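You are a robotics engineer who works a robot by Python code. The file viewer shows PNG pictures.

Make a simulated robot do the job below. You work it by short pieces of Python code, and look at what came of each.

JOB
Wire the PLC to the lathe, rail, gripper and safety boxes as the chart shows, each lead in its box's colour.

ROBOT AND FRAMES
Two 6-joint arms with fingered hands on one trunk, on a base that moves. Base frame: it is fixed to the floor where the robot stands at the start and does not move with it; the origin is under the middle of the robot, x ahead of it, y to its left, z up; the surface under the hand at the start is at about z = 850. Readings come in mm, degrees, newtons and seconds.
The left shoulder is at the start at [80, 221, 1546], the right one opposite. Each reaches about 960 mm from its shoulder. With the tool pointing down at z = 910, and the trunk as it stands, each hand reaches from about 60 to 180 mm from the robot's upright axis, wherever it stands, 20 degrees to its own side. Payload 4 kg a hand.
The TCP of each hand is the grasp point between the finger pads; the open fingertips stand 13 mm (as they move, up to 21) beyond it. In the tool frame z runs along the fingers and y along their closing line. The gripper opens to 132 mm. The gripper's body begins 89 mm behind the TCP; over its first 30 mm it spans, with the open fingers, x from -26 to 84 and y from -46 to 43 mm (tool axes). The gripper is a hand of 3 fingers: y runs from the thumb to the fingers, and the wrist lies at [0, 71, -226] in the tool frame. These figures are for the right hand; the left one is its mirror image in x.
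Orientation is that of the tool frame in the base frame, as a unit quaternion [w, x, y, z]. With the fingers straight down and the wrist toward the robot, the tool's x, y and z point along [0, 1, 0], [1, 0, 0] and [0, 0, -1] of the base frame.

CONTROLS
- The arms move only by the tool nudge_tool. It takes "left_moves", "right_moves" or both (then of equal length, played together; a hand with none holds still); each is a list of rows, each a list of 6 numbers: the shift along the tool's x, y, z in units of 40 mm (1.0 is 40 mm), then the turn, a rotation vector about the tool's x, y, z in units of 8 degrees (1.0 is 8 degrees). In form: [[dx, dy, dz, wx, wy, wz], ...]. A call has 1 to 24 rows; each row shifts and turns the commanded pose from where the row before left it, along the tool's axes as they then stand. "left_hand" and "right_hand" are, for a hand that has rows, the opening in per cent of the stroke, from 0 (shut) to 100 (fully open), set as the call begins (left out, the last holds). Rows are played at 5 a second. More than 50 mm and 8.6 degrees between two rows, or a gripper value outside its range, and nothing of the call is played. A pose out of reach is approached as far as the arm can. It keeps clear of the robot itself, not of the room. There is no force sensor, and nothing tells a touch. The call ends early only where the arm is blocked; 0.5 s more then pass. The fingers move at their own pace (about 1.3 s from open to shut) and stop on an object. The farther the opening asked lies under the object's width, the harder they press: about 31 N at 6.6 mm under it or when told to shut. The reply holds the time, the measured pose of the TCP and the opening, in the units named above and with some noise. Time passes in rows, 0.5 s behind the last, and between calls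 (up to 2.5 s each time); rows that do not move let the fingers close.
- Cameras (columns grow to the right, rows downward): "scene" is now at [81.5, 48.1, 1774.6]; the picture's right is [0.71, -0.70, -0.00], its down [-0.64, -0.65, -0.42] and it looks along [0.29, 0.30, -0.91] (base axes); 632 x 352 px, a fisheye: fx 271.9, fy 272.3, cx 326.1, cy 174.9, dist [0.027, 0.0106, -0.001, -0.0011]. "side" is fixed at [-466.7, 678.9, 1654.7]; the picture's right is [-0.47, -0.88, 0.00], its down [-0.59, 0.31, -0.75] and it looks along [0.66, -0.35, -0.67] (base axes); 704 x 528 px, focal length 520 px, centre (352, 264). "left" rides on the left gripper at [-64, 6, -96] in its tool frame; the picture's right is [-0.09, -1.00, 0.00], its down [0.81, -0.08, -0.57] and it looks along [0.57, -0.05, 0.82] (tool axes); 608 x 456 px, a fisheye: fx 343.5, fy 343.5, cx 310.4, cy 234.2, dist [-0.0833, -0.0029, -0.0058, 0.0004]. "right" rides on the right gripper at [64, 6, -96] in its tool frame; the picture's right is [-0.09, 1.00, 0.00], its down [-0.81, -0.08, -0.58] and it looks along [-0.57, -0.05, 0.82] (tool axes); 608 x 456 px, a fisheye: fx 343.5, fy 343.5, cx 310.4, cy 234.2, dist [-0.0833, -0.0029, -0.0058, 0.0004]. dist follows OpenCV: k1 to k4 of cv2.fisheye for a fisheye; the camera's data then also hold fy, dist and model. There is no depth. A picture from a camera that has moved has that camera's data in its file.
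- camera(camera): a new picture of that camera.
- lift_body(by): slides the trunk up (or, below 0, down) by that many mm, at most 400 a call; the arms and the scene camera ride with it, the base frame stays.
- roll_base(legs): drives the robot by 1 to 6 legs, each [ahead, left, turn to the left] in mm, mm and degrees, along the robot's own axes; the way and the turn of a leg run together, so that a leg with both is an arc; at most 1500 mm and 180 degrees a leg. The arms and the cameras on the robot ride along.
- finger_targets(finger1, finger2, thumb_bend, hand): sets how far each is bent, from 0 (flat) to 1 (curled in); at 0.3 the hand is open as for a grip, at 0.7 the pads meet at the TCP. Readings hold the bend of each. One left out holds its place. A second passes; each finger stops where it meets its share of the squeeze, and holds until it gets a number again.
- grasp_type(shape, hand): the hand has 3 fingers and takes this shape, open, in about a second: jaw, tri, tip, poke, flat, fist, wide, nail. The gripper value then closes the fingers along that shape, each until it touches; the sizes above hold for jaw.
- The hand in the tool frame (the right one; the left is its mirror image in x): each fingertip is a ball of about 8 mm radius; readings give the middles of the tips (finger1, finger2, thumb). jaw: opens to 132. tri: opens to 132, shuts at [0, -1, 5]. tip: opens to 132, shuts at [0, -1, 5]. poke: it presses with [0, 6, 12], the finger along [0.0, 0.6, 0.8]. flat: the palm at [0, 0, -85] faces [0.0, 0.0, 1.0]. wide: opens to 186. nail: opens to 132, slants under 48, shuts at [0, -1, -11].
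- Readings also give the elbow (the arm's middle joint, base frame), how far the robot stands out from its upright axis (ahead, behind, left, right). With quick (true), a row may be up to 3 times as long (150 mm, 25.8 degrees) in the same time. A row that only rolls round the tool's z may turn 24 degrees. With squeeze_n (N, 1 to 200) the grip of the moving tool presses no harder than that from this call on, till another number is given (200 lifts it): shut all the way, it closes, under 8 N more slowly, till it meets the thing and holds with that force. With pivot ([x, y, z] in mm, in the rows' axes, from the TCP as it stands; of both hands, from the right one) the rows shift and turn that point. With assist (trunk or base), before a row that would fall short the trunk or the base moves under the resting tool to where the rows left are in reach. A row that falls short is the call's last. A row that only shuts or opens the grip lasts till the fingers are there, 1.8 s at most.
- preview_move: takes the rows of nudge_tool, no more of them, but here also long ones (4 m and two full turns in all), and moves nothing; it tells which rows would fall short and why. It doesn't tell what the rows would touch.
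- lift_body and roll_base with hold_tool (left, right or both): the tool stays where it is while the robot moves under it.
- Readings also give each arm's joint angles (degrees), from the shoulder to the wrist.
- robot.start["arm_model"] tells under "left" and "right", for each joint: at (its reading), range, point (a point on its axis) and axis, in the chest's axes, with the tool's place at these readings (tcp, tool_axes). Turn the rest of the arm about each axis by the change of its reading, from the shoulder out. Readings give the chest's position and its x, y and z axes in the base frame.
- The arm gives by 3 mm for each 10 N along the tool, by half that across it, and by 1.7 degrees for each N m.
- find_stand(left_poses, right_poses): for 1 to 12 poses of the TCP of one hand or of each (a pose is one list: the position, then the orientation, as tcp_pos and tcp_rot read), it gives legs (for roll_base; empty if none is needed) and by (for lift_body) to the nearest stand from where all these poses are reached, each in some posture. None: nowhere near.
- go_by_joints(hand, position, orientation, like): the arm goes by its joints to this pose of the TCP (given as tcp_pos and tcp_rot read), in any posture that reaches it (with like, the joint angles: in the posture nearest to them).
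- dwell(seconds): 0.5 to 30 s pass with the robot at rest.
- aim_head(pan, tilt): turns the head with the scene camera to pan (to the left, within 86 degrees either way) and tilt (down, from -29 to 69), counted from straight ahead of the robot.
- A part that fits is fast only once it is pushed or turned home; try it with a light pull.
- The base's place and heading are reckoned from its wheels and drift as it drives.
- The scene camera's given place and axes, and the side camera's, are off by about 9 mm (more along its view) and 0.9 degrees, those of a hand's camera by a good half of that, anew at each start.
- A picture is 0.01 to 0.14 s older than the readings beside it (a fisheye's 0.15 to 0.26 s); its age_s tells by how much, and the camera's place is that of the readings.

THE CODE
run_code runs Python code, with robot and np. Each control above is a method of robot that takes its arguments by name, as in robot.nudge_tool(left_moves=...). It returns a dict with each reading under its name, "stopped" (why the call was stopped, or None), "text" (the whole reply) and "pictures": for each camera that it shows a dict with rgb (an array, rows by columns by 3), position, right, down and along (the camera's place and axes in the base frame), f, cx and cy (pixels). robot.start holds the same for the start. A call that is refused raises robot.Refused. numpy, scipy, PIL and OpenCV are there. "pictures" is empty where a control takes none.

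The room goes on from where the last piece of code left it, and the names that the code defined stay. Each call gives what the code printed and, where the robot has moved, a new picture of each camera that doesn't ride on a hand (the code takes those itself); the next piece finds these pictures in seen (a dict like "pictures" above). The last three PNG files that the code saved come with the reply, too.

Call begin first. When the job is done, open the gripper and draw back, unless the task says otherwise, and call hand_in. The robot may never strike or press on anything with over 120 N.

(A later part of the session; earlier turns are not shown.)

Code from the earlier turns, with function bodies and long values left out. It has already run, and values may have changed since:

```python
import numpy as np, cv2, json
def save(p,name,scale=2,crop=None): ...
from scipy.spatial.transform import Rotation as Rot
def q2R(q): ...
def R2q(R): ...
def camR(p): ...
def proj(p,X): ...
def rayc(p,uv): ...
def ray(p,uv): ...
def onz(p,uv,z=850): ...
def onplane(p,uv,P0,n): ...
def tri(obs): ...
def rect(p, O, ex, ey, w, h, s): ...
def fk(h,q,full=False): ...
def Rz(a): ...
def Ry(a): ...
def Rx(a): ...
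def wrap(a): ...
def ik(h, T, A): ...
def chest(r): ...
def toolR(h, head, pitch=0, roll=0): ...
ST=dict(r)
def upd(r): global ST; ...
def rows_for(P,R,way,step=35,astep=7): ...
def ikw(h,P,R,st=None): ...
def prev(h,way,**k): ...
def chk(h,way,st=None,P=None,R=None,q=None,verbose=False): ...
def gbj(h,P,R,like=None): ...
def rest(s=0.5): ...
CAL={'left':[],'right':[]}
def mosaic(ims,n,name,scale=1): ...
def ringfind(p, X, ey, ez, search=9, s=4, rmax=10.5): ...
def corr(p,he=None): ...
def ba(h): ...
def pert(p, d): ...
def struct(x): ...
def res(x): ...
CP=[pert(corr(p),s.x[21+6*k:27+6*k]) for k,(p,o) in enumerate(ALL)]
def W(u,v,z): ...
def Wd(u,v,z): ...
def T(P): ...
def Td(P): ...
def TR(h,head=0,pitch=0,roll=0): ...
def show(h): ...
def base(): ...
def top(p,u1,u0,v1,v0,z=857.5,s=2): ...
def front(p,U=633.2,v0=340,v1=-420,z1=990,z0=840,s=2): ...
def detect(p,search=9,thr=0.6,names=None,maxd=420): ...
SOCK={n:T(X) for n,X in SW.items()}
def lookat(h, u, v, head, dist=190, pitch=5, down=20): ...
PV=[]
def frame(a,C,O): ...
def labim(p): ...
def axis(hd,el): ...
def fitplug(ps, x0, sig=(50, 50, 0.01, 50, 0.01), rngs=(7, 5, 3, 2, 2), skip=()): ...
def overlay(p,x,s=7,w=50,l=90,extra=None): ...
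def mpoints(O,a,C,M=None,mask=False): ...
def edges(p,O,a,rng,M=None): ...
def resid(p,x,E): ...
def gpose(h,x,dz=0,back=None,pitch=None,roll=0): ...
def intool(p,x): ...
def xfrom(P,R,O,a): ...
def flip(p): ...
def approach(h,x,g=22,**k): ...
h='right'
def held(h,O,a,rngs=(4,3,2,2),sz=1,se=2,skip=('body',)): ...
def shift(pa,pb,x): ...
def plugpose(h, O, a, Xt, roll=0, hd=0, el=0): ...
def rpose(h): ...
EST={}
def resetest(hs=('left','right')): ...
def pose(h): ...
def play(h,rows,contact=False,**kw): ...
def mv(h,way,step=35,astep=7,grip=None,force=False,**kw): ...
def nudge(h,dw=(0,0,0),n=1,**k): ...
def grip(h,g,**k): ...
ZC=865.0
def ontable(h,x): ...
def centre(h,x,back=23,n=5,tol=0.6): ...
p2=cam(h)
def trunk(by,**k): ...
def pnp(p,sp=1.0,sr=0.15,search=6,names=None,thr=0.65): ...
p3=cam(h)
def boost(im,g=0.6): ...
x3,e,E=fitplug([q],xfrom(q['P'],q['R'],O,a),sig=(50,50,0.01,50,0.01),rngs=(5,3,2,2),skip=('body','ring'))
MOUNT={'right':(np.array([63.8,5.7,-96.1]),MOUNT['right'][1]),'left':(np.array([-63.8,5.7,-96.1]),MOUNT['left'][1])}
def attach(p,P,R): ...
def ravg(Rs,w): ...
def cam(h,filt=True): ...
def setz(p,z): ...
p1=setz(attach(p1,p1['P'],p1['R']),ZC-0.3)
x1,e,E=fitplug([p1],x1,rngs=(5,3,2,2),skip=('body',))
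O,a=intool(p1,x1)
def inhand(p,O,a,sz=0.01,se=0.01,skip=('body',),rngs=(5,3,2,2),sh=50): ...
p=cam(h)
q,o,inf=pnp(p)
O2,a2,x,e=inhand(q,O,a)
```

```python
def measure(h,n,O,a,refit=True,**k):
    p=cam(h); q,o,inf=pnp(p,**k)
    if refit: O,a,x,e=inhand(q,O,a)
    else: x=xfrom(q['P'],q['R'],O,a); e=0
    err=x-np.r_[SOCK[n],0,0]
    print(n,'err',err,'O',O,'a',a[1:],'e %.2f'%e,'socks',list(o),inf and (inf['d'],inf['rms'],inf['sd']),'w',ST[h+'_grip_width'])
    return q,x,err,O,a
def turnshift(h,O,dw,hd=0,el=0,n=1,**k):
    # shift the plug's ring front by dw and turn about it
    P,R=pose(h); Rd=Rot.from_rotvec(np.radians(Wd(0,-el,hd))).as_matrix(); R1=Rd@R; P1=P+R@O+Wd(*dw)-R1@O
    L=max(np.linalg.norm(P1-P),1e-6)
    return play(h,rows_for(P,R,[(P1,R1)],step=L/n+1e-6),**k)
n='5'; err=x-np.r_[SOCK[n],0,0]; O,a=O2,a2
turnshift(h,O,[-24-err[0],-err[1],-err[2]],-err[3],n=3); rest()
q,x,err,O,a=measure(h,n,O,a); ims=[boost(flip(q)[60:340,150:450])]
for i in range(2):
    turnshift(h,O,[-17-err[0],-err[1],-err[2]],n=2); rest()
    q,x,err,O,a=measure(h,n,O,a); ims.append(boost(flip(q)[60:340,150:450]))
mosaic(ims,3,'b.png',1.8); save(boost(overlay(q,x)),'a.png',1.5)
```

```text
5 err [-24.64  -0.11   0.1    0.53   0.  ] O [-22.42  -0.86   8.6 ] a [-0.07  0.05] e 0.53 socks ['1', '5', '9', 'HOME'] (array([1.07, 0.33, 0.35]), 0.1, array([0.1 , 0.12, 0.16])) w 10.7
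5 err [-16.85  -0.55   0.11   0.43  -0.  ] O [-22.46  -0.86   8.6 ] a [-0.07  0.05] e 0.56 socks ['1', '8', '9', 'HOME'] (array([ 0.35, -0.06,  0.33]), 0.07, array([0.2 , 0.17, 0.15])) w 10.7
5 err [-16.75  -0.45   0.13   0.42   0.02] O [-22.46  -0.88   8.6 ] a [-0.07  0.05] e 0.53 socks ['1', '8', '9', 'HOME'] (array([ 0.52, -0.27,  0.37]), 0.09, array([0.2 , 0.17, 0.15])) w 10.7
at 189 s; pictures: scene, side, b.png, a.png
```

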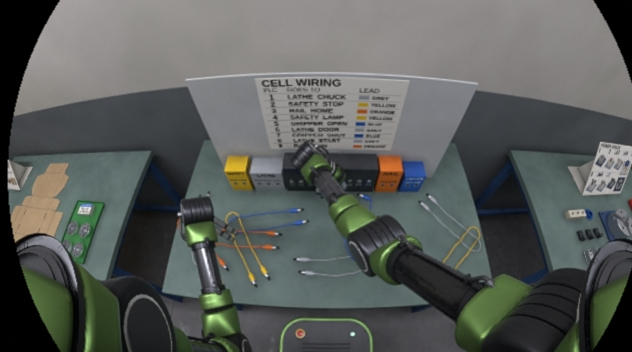

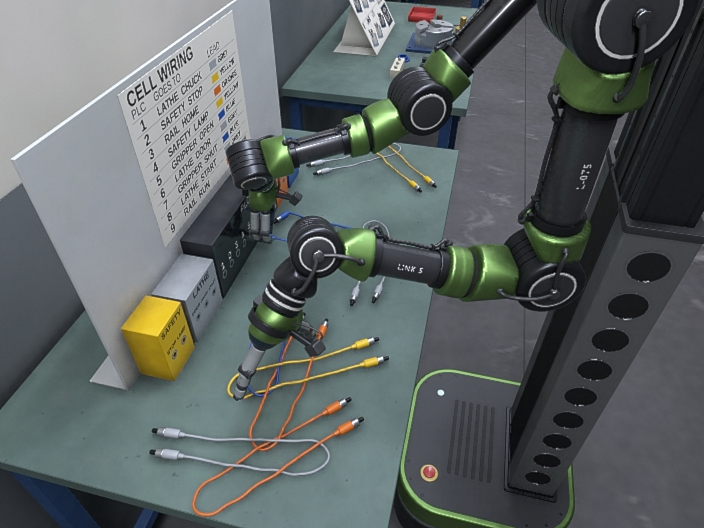

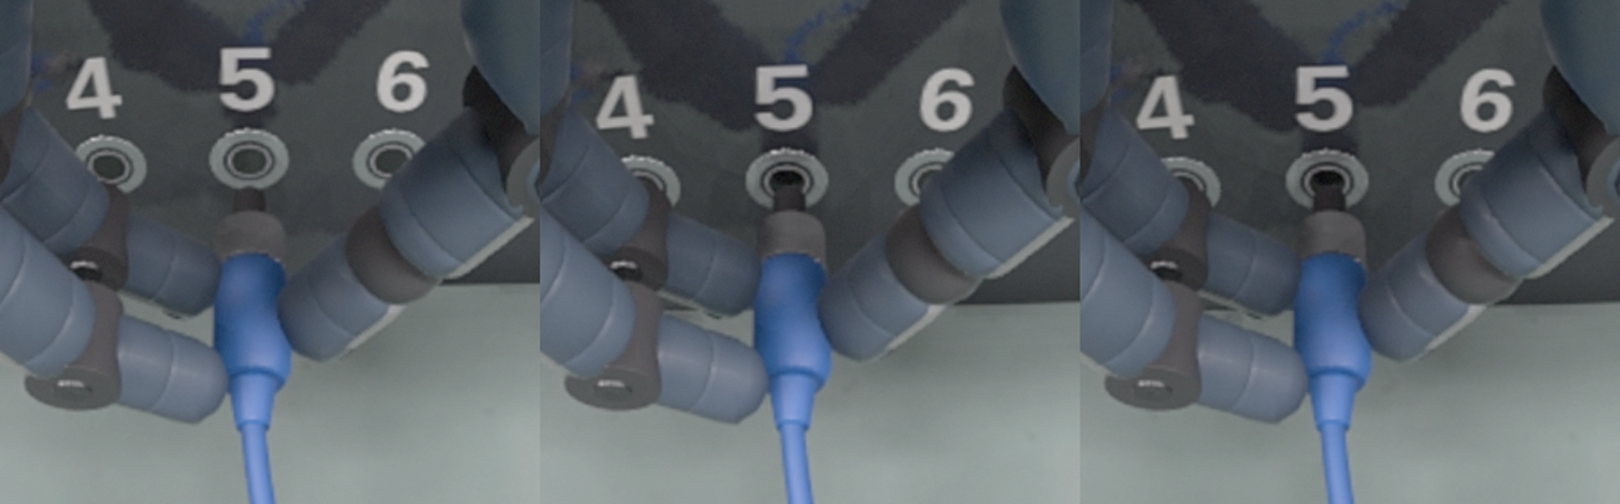

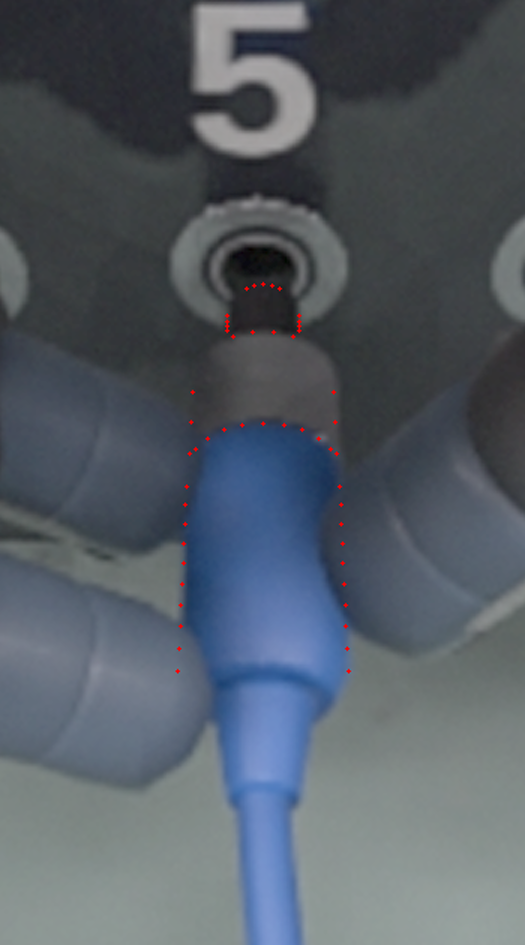

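```python
turnshift(h,O,[0,-err[1]+0.3,0]); ims=[]
for i in range(4):
    nudge(h,(3,0,0),n=2,contact=True); rest()
    q,x,err,O2,a2=measure(h,n,O,a); ims.append(boost(flip(q)[100:320,200:400])); print('   cmd ring',xfrom(*pose(h),O,a)[:3]-SOCK[n])
    if abs(O2[0]-O[0])>1.2: break
mosaic(ims,4,'b.png',2)
```

```text
5 err [-13.32   0.49  -0.28   0.12   0.1 ] O [-22.36  -0.86   8.6 ] a [-0.08  0.05] e 0.53 socks ['1', '8', '9', 'HOME'] (array([ 1.06, -0.44,  0.09]), 0.1, array([0.2 , 0.17, 0.14])) w 10.7
   cmd ring [-14.74   0.7   -0.81]
5 err [-11.55   0.16  -0.19  -0.58   0.04] O [-22.29  -1.23   8.59] a [-0.09  0.05] e 0.93 socks ['1', '8', '9'] (array([ 0.89, -0.26,  0.08]), 0.05, array([0.28, 0.21, 0.14])) w 10.6
   cmd ring [-11.74   0.7   -0.81]
5 err [-9.46  0.16 -1.14 -1.01 -0.08] O [-22.18  -1.44   8.59] a [-0.1   0.05] e 0.60 socks ['1', '8', '9'] (array([0.05, 0.07, 0.01]), 0.04, array([0.26, 0.19, 0.13])) w 9.6
   cmd ring [-8.74  0.7  -0.81]
5 err [-8.37  0.12 -1.16 -1.34 -0.2 ] O [-21.53  -1.51   8.56] a [-0.1   0.05] e 0.74 socks ['1', '8', '9'] (array([-0.84,  0.25, -0.29]), 0.04, array([0.28, 0.21, 0.14])) w 9.5
   cmd ring [-5.74  0.7  -0.81]
at 195 s; pictures: scene, side, b.png
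```

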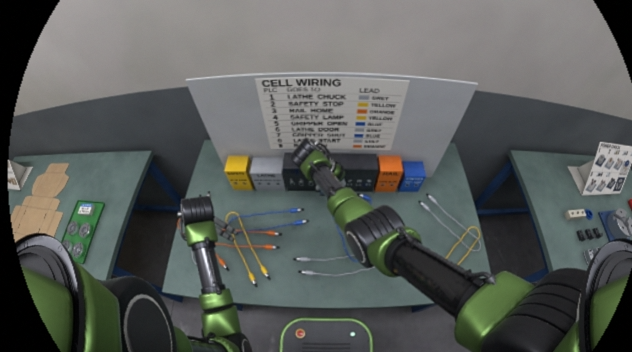

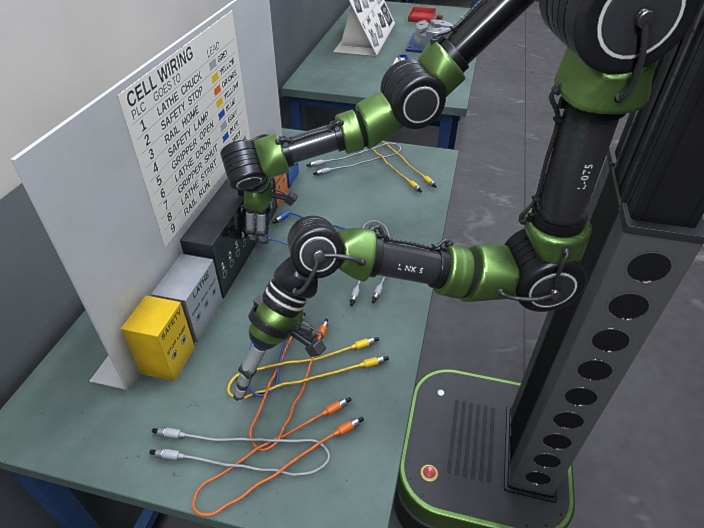

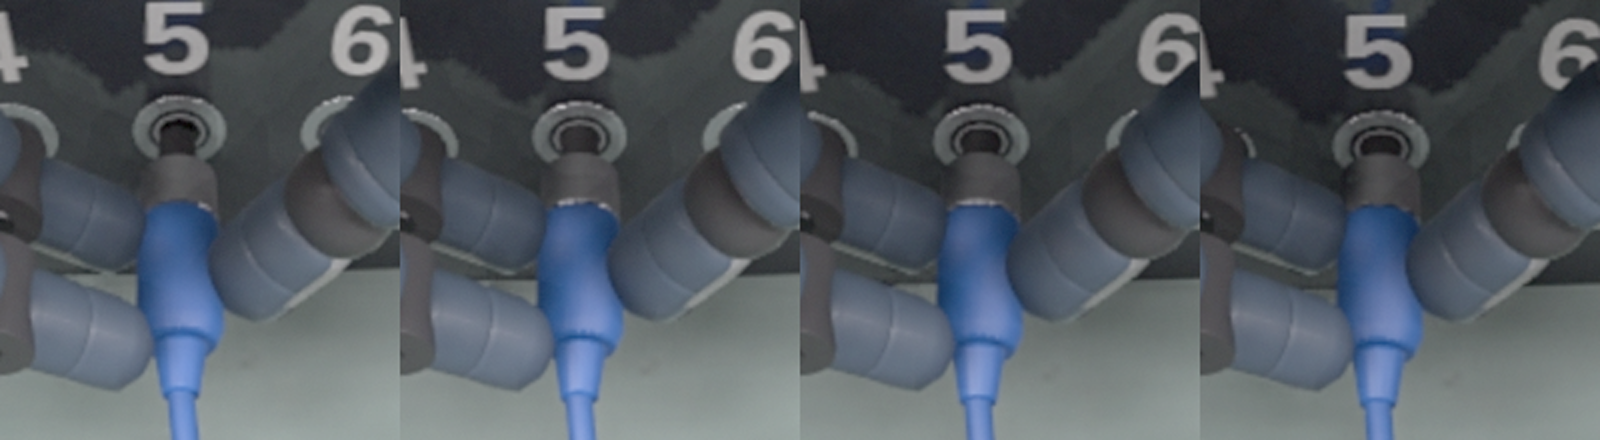

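```python
def sockview(q,n,w=16,s=20):
    X=SOCK[n]; im=front(q,U=X[0],v0=X[1]+w,v1=X[1]-w,z1=X[2]+w,z0=X[2]-w,s=s).astype(np.float32)
    im=np.clip(im/np.percentile(im,97),0,1)**0.6*255; im=im.astype(np.uint8).copy()
    cv2.drawMarker(im,(w*s,w*s),(255,0,0),cv2.MARKER_CROSS,10); return im
pa=cam(h); qa=pnp(pa)[0]
mosaic([sockview(q,n),boost(overlay(q,x,s=8))],2,'a.png')
print(T(rpose(h)[0]),T(pose(h)[0]),Td(np.degrees(Rot.from_matrix(q['R']@pose(h)[1].T).as_rotvec())),ST['right_fingertips'])
save(front(CP[14],v0=120,v1=-280,z1=1040,z0=940,s=3),'b.png',1)
save(seen['side'],'c.png',6,crop=(190,120,340,270))
```

```text
[602.54 -39.97 906.5 ] [604.61 -40.11 906.85] [ 0.04  0.24 -0.04] [[11.4, 13.5, 5.4], [-12.4, 12.1, 4.6], [-0.5, -12.5, 4.6]]
at 195 s; pictures: a.png, b.png, c.png
```

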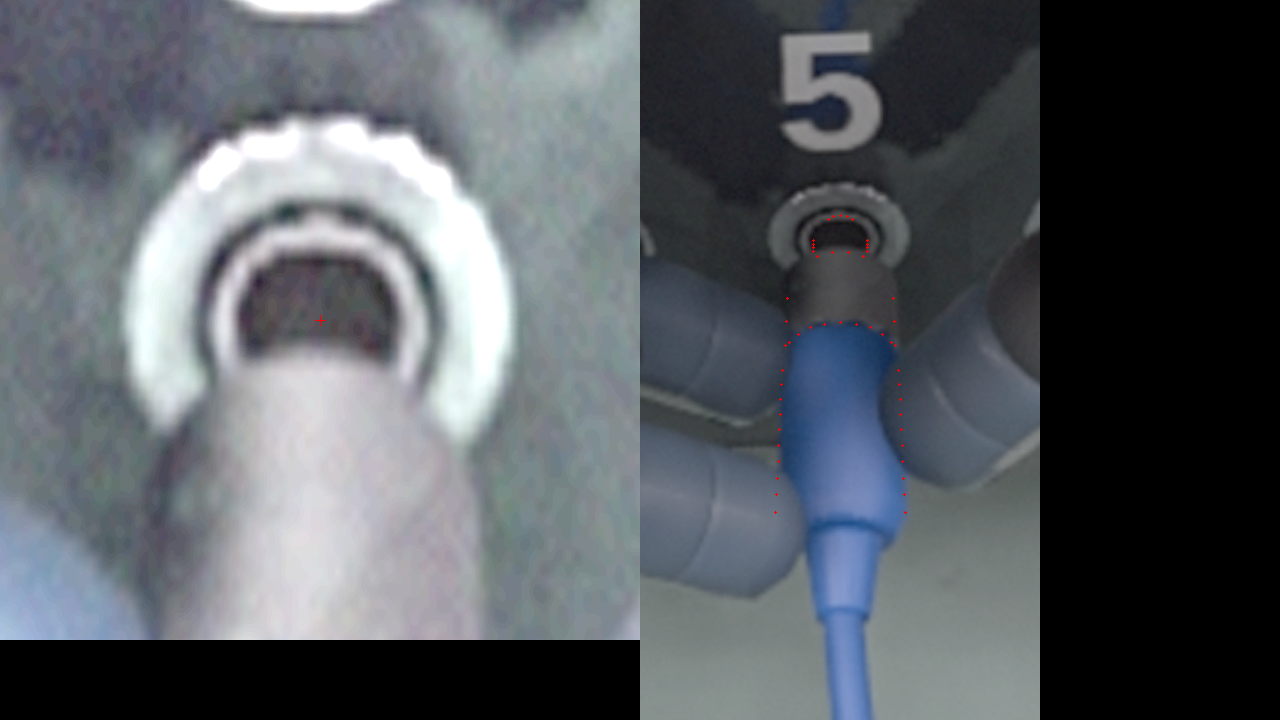

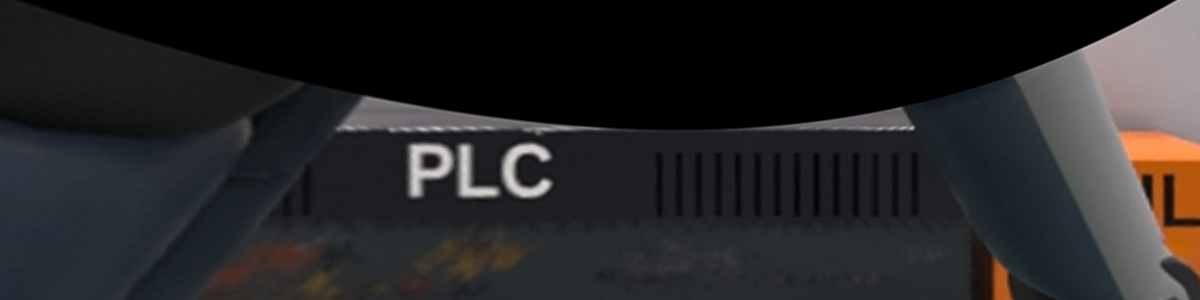

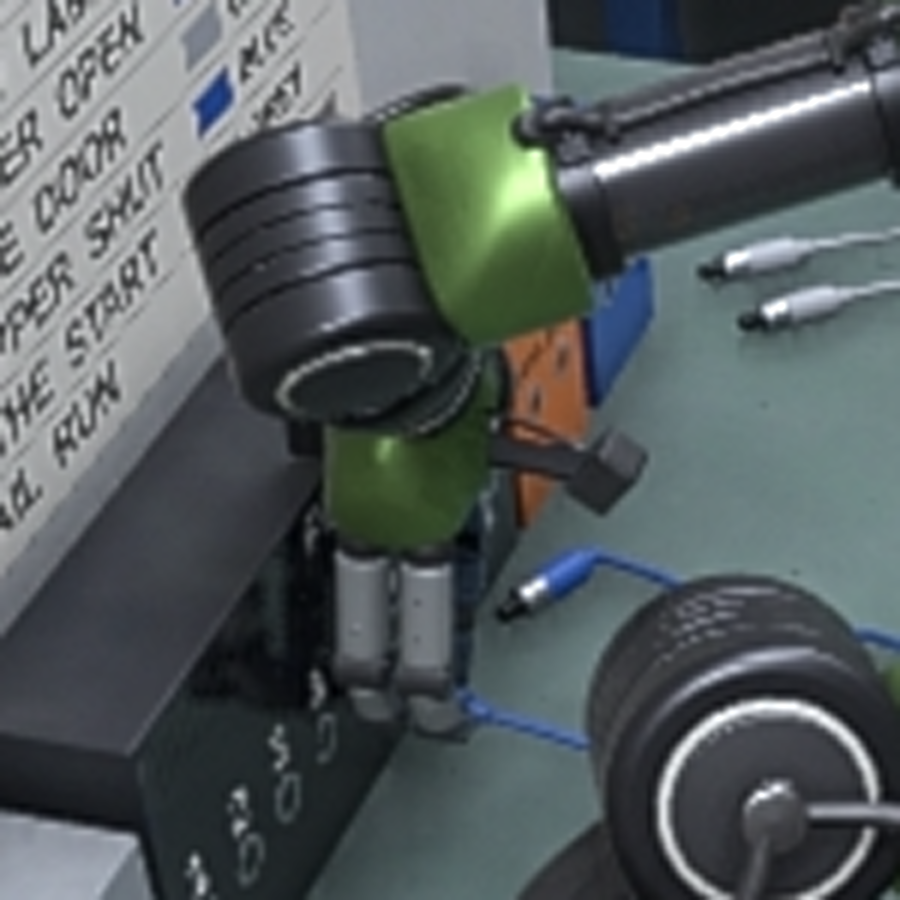

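```python
ims=[]
def st():
    global q,x,err,O2,a2
    rest(); q,x,err,O2,a2=measure(h,n,O,a); ims.append(boost(flip(q)[100:320,200:400]))
    c=xfrom(*pose(h),O,a); m=xfrom(q['P'],q['R'],O,a); print('   cmd',c[:3]-SOCK[n],'hand-cmd',m-c)
nudge(h,(0,0,-1),contact=True); st()
nudge(h,(0,0,-1),contact=True); st()
mosaic(ims,4,'b.png',2)
```

```text
5 err [-8.16  0.18 -1.66 -1.14 -0.19] O [-21.6   -1.44   8.56] a [-0.1   0.05] e 0.64 socks ['1', '8', '9'] (array([-0.76,  0.23, -0.02]), 0.04, array([0.28, 0.21, 0.14])) w 9.5
   cmd [-5.74  0.7  -1.81] hand-cmd [-1.61  0.1   0.15 -0.03 -0.23]
5 err [-7.99  0.12 -1.92 -1.38 -0.18] O [-21.67  -1.48   8.57] a [-0.1   0.05] e 0.62 socks ['1', '8', '9'] (array([-0.46,  0.07,  0.62]), 0.04, array([0.26, 0.19, 0.13])) w 9.5
   cmd [-5.74  0.7  -2.81] hand-cmd [-1.52  0.08  0.89 -0.02 -0.21]
at 197 s; pictures: scene, side, b.png
```

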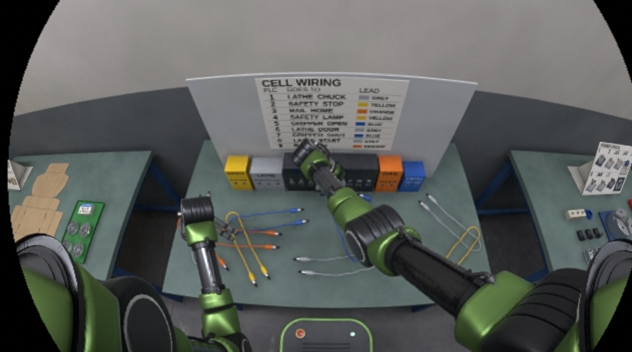

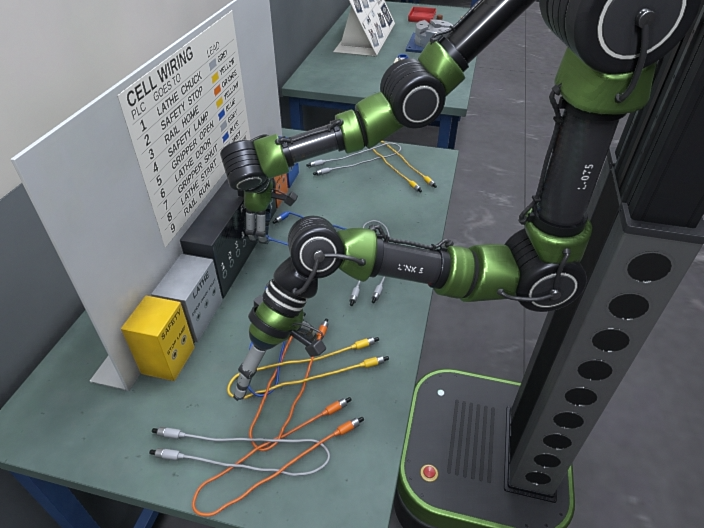

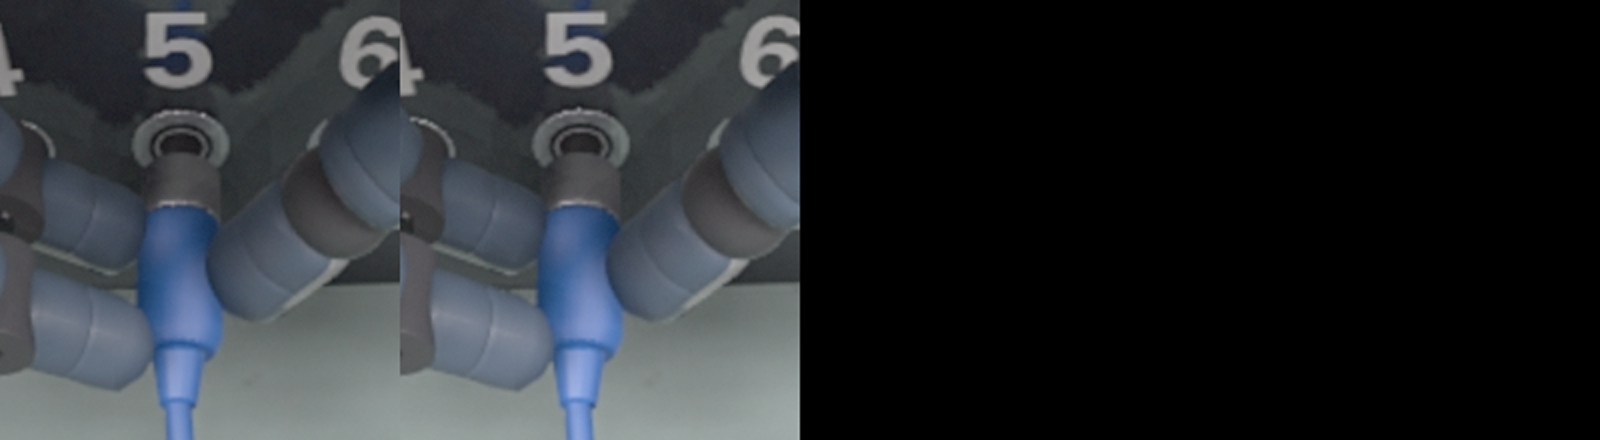

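```python
ims=[]
nudge(h,(0,0,0.4),contact=True); grip(h,0,squeeze_n=16); st()
for i in range(3):
    nudge(h,(2,0,0),n=2,contact=True); st()
    if ST[h+'_grip_width']<6 or abs(O2[0]-O[0])>3: break
mosaic(ims,4,'b.png',2)
```

```text
5 err [-7.89  0.34 -2.13 -0.71 -0.17] O [-21.81  -1.11   8.57] a [-0.09  0.05] e 0.75 socks ['1', '8', '9'] (array([-0.46, -0.04,  0.29]), 0.07, array([0.27, 0.2 , 0.13])) w 9.6
   cmd [-5.74  0.7  -2.41] hand-cmd [-1.52 -0.08  0.28 -0.01 -0.21]
5 err [-7.88  0.33 -2.11 -0.74 -0.33] O [-21.75  -1.14   8.57] a [-0.09  0.05] e 0.67 socks ['1', '8', '9'] (array([0.81, 0.07, 0.28]), 0.05, array([0.27, 0.2 , 0.13])) w 9.6
   cmd [-3.74  0.7  -2.41] hand-cmd [-3.45 -0.05  0.3  -0.01 -0.36]
5 err [-7.67  0.3  -2.57  0.07 -0.44] O [-21.56  -1.13   8.57] a [-0.08  0.05] e 0.75 socks ['1', '8', '9'] (array([-0.15,  0.32, -0.49]), 0.05, array([0.26, 0.19, 0.13])) w 9.7
   cmd [-1.74  0.7  -2.41] hand-cmd [-5.05 -0.07 -0.16  0.02 -0.48]
5 err [-6.59  0.41 -2.39 -0.86 -0.64] O [-20.63  -0.83   8.53] a [-0.09  0.05] e 0.91 socks ['1', '8', '9'] (array([ 0.84, -0.18, -0.36]), 0.02, array([0.27, 0.2 , 0.13])) w 10.4
   cmd [ 0.26  0.7  -2.41] hand-cmd [-5.03 -0.19  0.02 -0.   -0.68]
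at 202 s; pictures: scene, side, b.png
```

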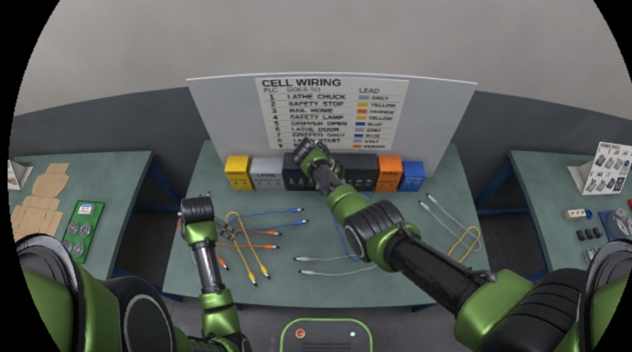

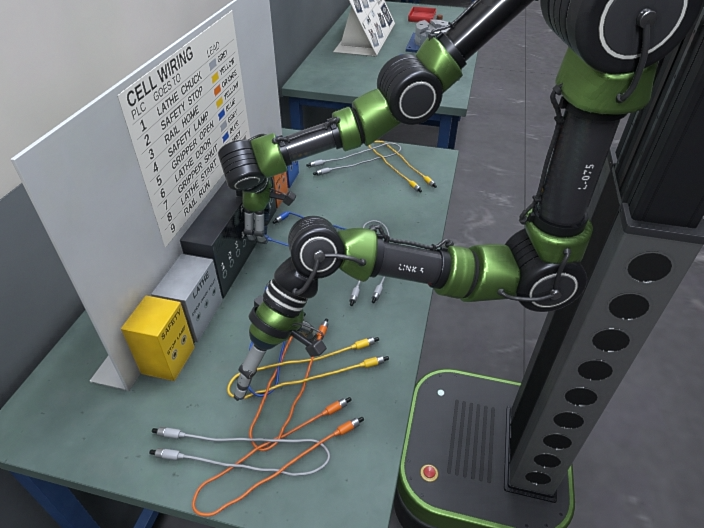

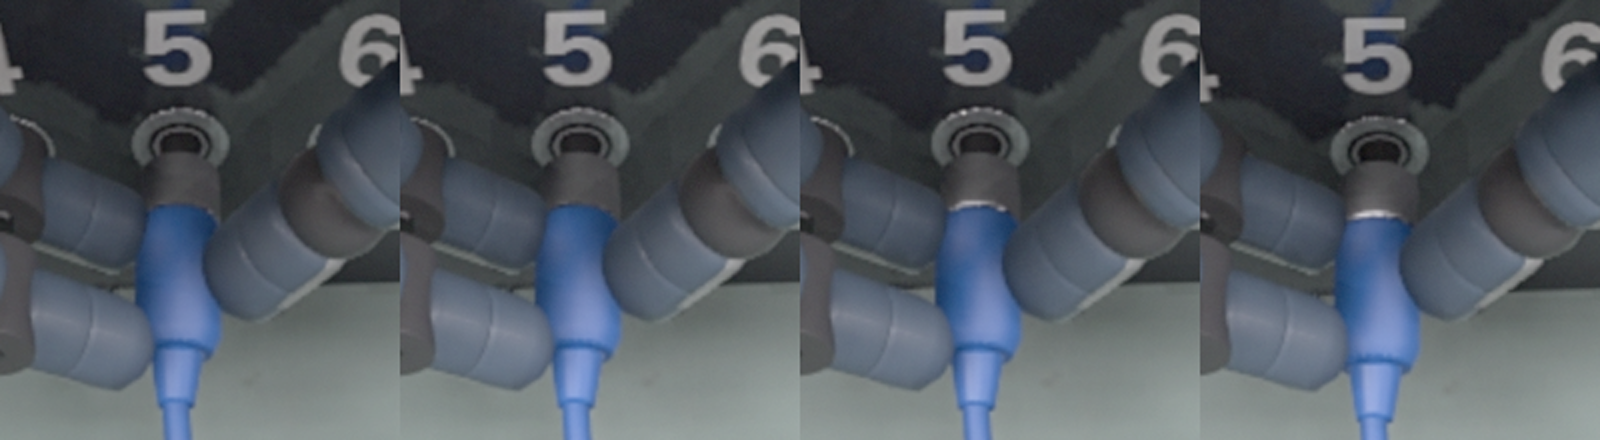

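```python
ims=[]
nudge(h,(-7,0,0),n=3,contact=True); grip(h,0,squeeze_n=10); st()
nudge(h,(-10,0,0),n=4,contact=True); st()
nudge(h,(-20,0,0),n=3); st()
mosaic(ims,4,'b.png',2)
O,a=O2,a2
w=plugpose(h,O,a,SOCK['5']+[-55,0,10],hd=25); print(chk(h,[w]))
wl=(W(545,65,925),TR('left',-65,45)); wl0=(W(500,170,970),TR('left',-65,45)); print(chk('left',[wl0,wl]), T(wl[0]+wl[1]@MOUNT['left'][0]))
```

```text
5 err [-8.82  0.17 -1.08 -0.07 -0.02] O [-18.78  -1.27   8.42] a [-0.08  0.05] e 0.60 socks ['1', '8', '9'] (array([1.65, 0.24, 0.44]), 0.04, array([0.27, 0.2 , 0.13])) w 10.3
   cmd [-6.74  0.7  -2.41] hand-cmd [ 1.56  0.14  1.33 -0.12 -0.06]
5 err [-12.95   2.84  -0.05   6.45   0.16] O [-24.53   0.14   8.71] a [0.03 0.05] e 0.84 socks ['1', '8', '9', 'HOME'] (array([1.22, 0.01, 1.83]), 0.08, array([0.2 , 0.17, 0.14])) w 4.7
   cmd [-16.74   0.7   -2.41] hand-cmd [1.8  0.96 2.36 0.08 0.13]
5 err [-34.42   0.91  -2.08  24.66  -0.  ] O [-23.02  -0.74   8.63] a [0.34 0.05] e 0.69 socks ['1', '4', '9', 'HOME'] (array([ 1.73,  0.58, -0.19]), 0.09, array([0.11, 0.15, 0.19])) w 1.3
   cmd [-36.8    0.33  -2.34] hand-cmd [ 1.83  0.4   0.26 -0.   -0.02]
(12.5, 4.4, array([ -30.83,   29.19,    0.  ,   58.52,  -37.69, -102.55,  -66.43]))
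(4.6, 4.0, array([  -0.76,   -3.98,    0.  ,   93.32,   21.3 ,  -34.66, -148.49])) [492.05 165.06 947.84]
at 208 s; pictures: scene, side, b.png
```

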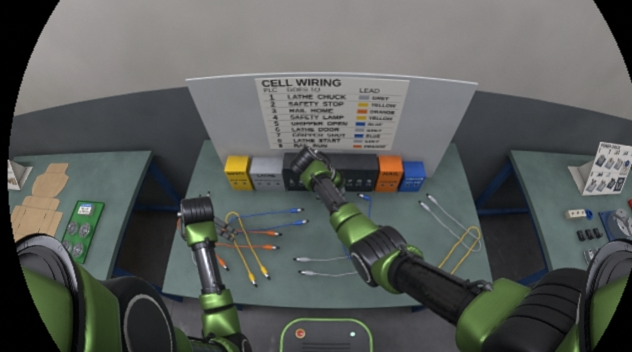

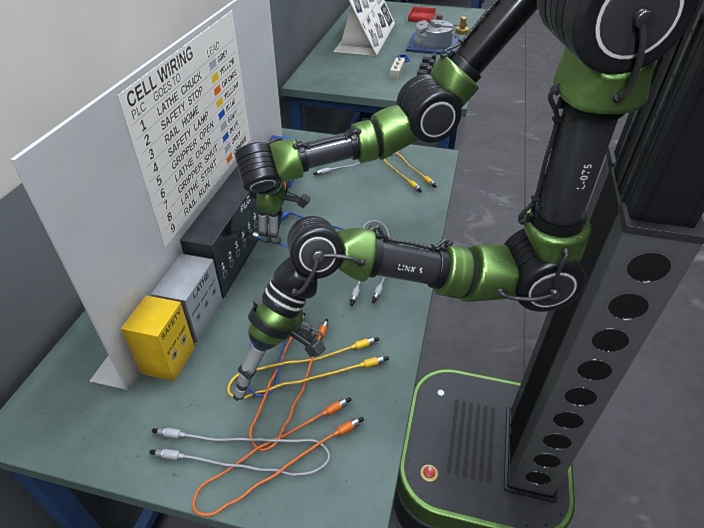

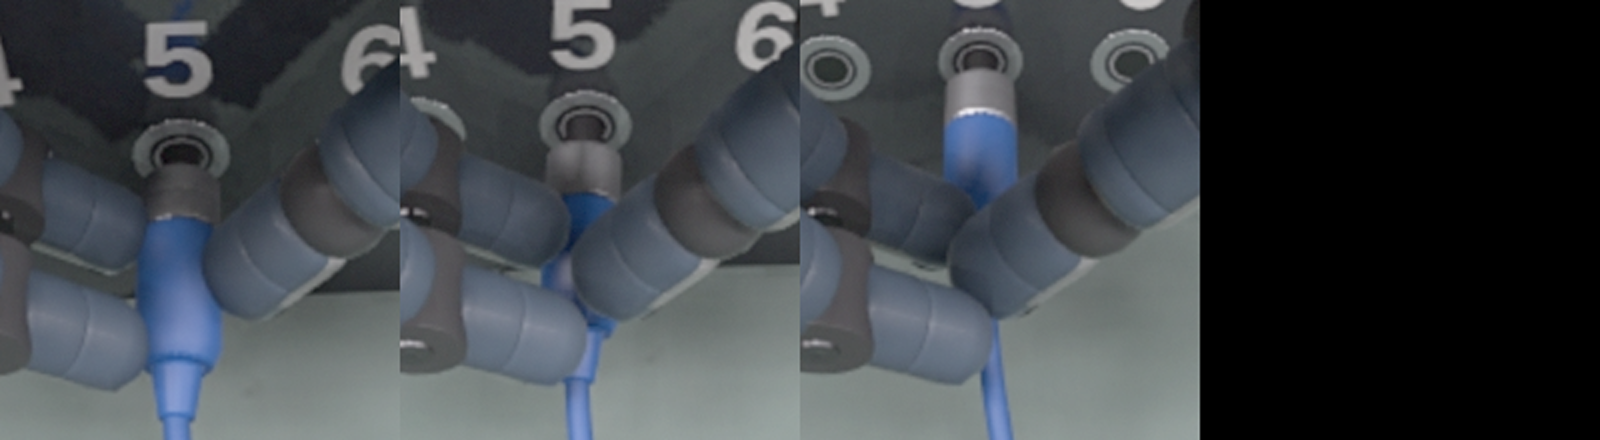

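```python
nudge(h,(-5,0,25),n=3); grip(h,60); rest(); pA=pnp(cam(h))[0]
mv(h,(W(570,-110,945),TR(h,50,10))); rest(); pB,o,inf=pnp(cam(h)); print(list(o),inf)
mv(h,(W(560,-110,915),TR(h,50,35)),grip=45); rest(); pC,o,inf=pnp(cam(h)); print(list(o),inf)
x,e,E=fitplug([pA,pB,pC],np.r_[SOCK['5']-[9,0,0],0,0],sig=(5,5,5,5,5),rngs=(5,3,2,2),skip=('tip','nose')); print(x-np.r_[SOCK['5'],0,0],e)
mosaic([boost(overlay(k,x,s=8)) for k in(pA,pB,pC)],3,'a.png'); save(boost(flip(pC)),'b.png',2)
```

```text
['1', '2', '3', '4', '6', '7', '8', '9', 'HOME'] {'d': array([0.54, 0.2 , 0.17]), 'r': array([ 0.07, -0.01,  0.01]), 'rms': 0.05, 'sd': array([0.14, 0.13, 0.21])}
['1', '2', '3', '6', '8', '9'] {'d': array([-0.7 , -0.01,  0.8 ]), 'r': array([ 0.11, -0.02,  0.05]), 'rms': 0.06, 'sd': array([0.19, 0.19, 0.25])}
[-7.83 -0.59 -1.    0.44  7.69] 0.5350075751604408
at 215 s; pictures: scene, side, a.png, b.png
```

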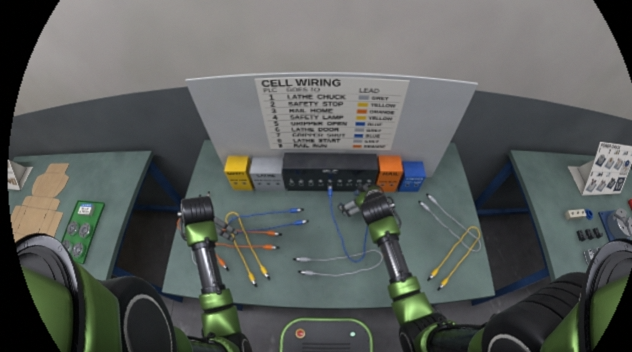

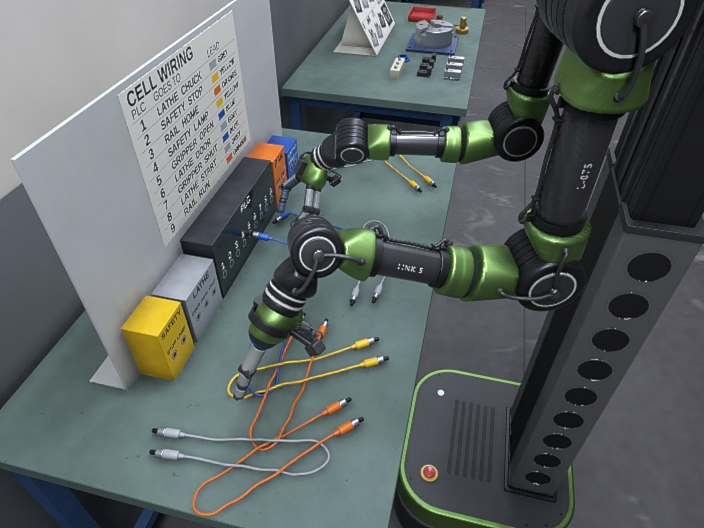

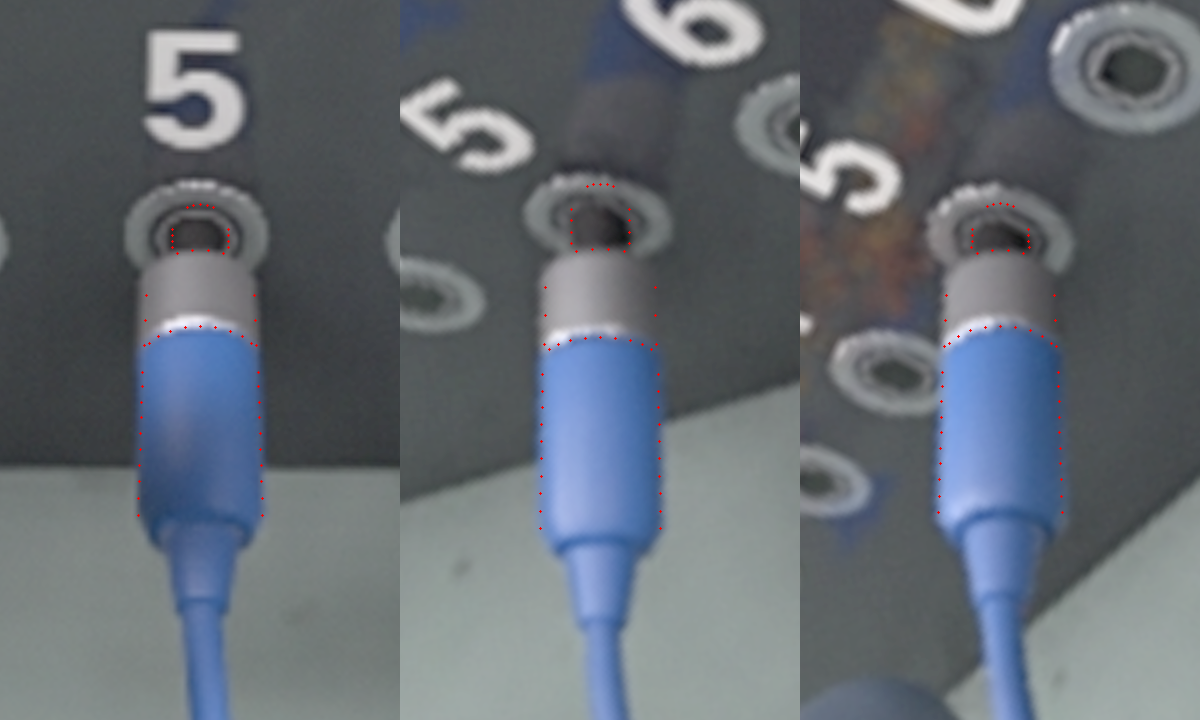

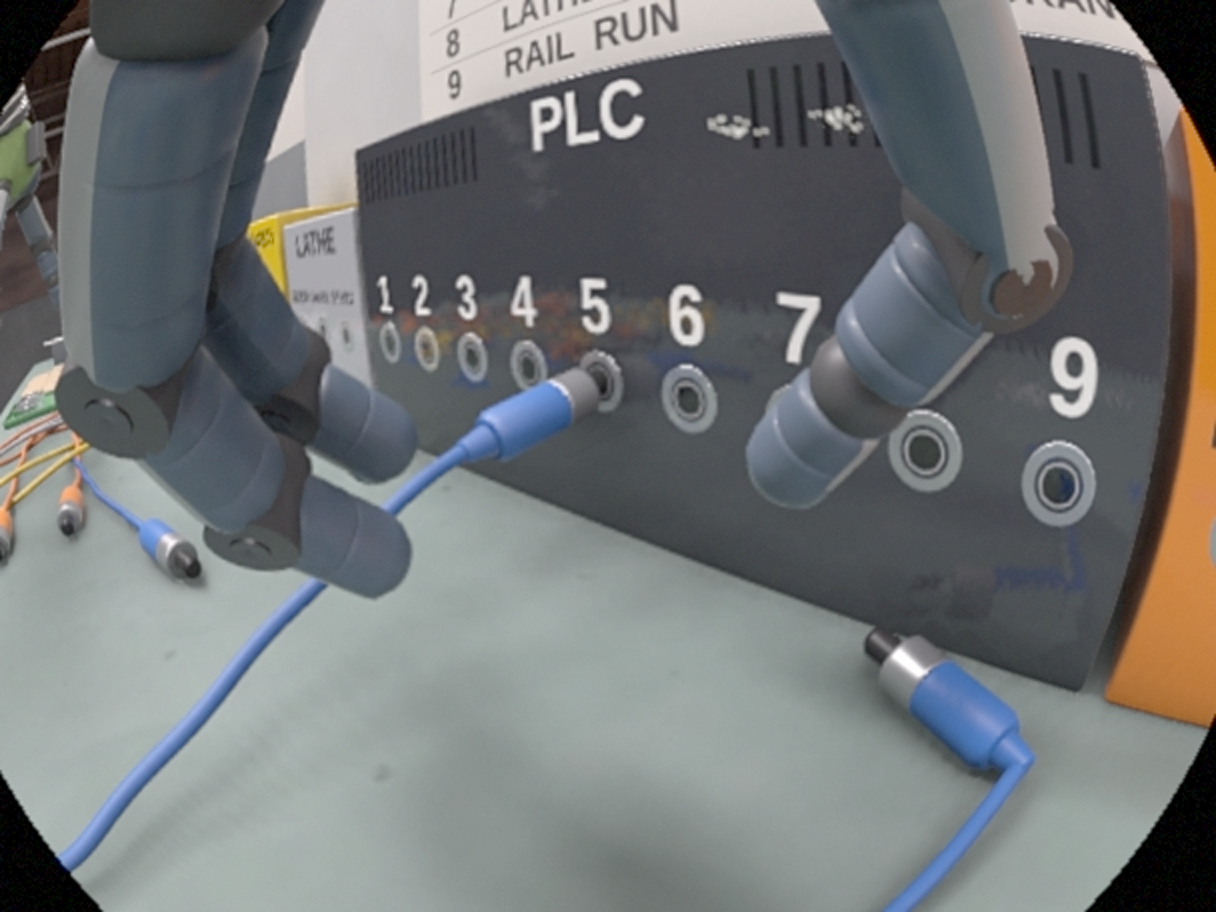

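```python
xs_=x.copy(); sx=-1
Oi=np.array([sx*22.5,-0.4,4.2+22.5*np.sin(np.radians(3))]); ai=np.array([sx*np.cos(np.radians(3)),0,np.sin(np.radians(3))])
w=plugpose(h,Oi,ai,xs_[:3],hd=xs_[3],el=xs_[4])
mv(h,[(W(560,-90,950),TR(h,30,15)),(w[0]+Wd(-5,0,35),w[1])],grip=20); mv(h,(w[0]+[0,0,12],w[1]),step=10); rest()
q,o,inf=pnp(cam(h)); x,e,E=fitplug([q],xs_,sig=(5,5,0.01,5,0.01),rngs=(4,3,2,2),skip=('tip','nose')); print(x-xs_,inf,intool(q,x))
def hand_to(h,q,w,frac=1,n=2,**k):
    # move so that the camera-measured hand pose q becomes w
    P,R=pose(h); R1=w[1]@q['R'].T@R; P1=P+(w[0]-q['P'])*frac
    return play(h,rows_for(P,R,[(P1,R1)],step=np.linalg.norm(P1-P)/n+1e-6),**k)
hand_to(h,q,w); rest(); q,o,inf=pnp(cam(h)); print(inf,intool(q,xs_),Oi)
save(boost(flip(q)),'b.png',2)
```

```text
[ 0.25  1.04  0.    2.09 -0.  ] {'d': array([ 0.3 , -0.17, -0.02]), 'r': array([-0.04, -0.  , -0.01]), 'rms': 0.11, 'sd': array([0.2 , 0.17, 0.12])} (array([-20.19,   1.65,  18.13]), array([-1.  ,  0.03,  0.05]))
{'d': array([0.4 , 0.06, 0.05]), 'r': array([ 0.07, -0.  ,  0.01]), 'rms': 0.12, 'sd': array([0.27, 0.28, 0.14])} (array([-22.39,  -1.17,   5.64]), array([-1.  , -0.  ,  0.06])) [-22.5   -0.4    5.38]
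at 220 s; pictures: scene, side, b.png
```

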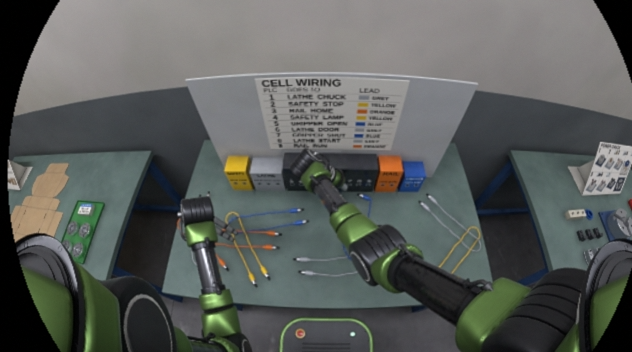

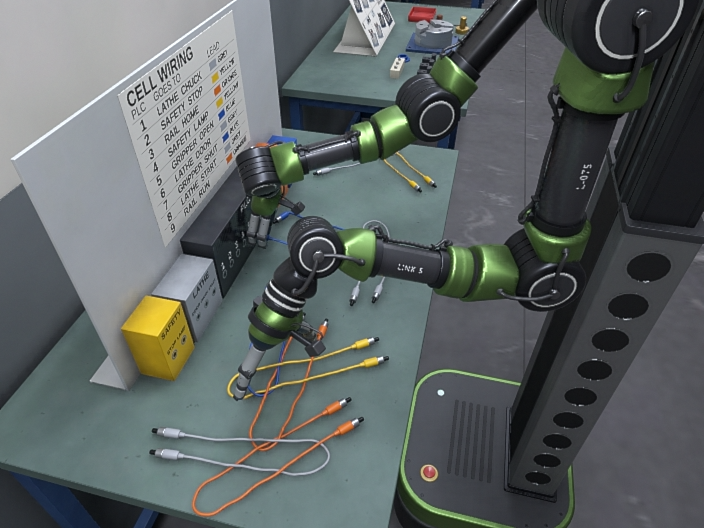

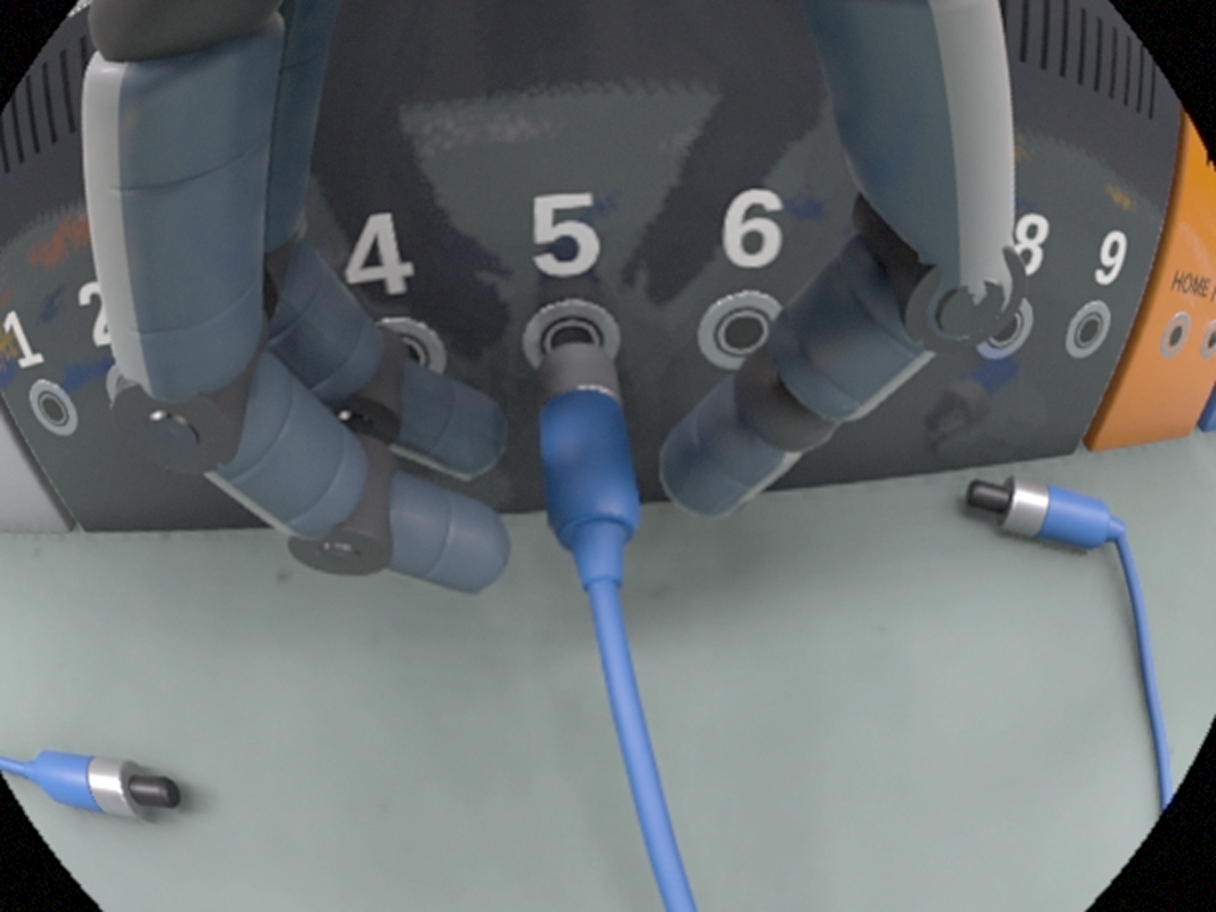

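```python
grip(h,0,squeeze_n=25); rest(); ims=[]
q,o,inf=pnp(cam(h)); O,a=intool(q,xs_); O,a,x,e=inhand(q,O,a); print(O,a,x-np.r_[SOCK[n],0,0],e,ST[h+'_grip_width'],ST[h+'_fingertips'])
ims.append(boost(flip(q)[100:320,200:400])); err=x-np.r_[SOCK[n],0,0]
turnshift(h,O,[0,-err[1],-err[2]],hd=-err[3],el=-err[4],n=4,contact=True); st()
mosaic(ims,4,'b.png',2)
```

```text
[-24.36   0.19   5.58] [-1.   -0.05  0.06] [-6.02  0.51 -1.   -2.39  7.69] 0.4367946719249705 10.2 [[11.9, 12.2, 4.9], [-12.2, 13.5, 4.9], [-0.5, -12.4, 3.1]]
5 err [-5.56  0.55  0.2   0.52 -0.07] O [-24.66   0.37   5.59] a [-0.04  0.06] e 0.66 socks ['1', '8', '9', 'HOME'] (array([ 0.65,  0.5 , -0.26]), 0.08, array([0.2 , 0.16, 0.12])) w 10.3
   cmd [-6.34 -0.12  0.19] hand-cmd [ 0.5   0.48  0.01  0.04 -0.02]
at 224 s; pictures: scene, side, b.png
```

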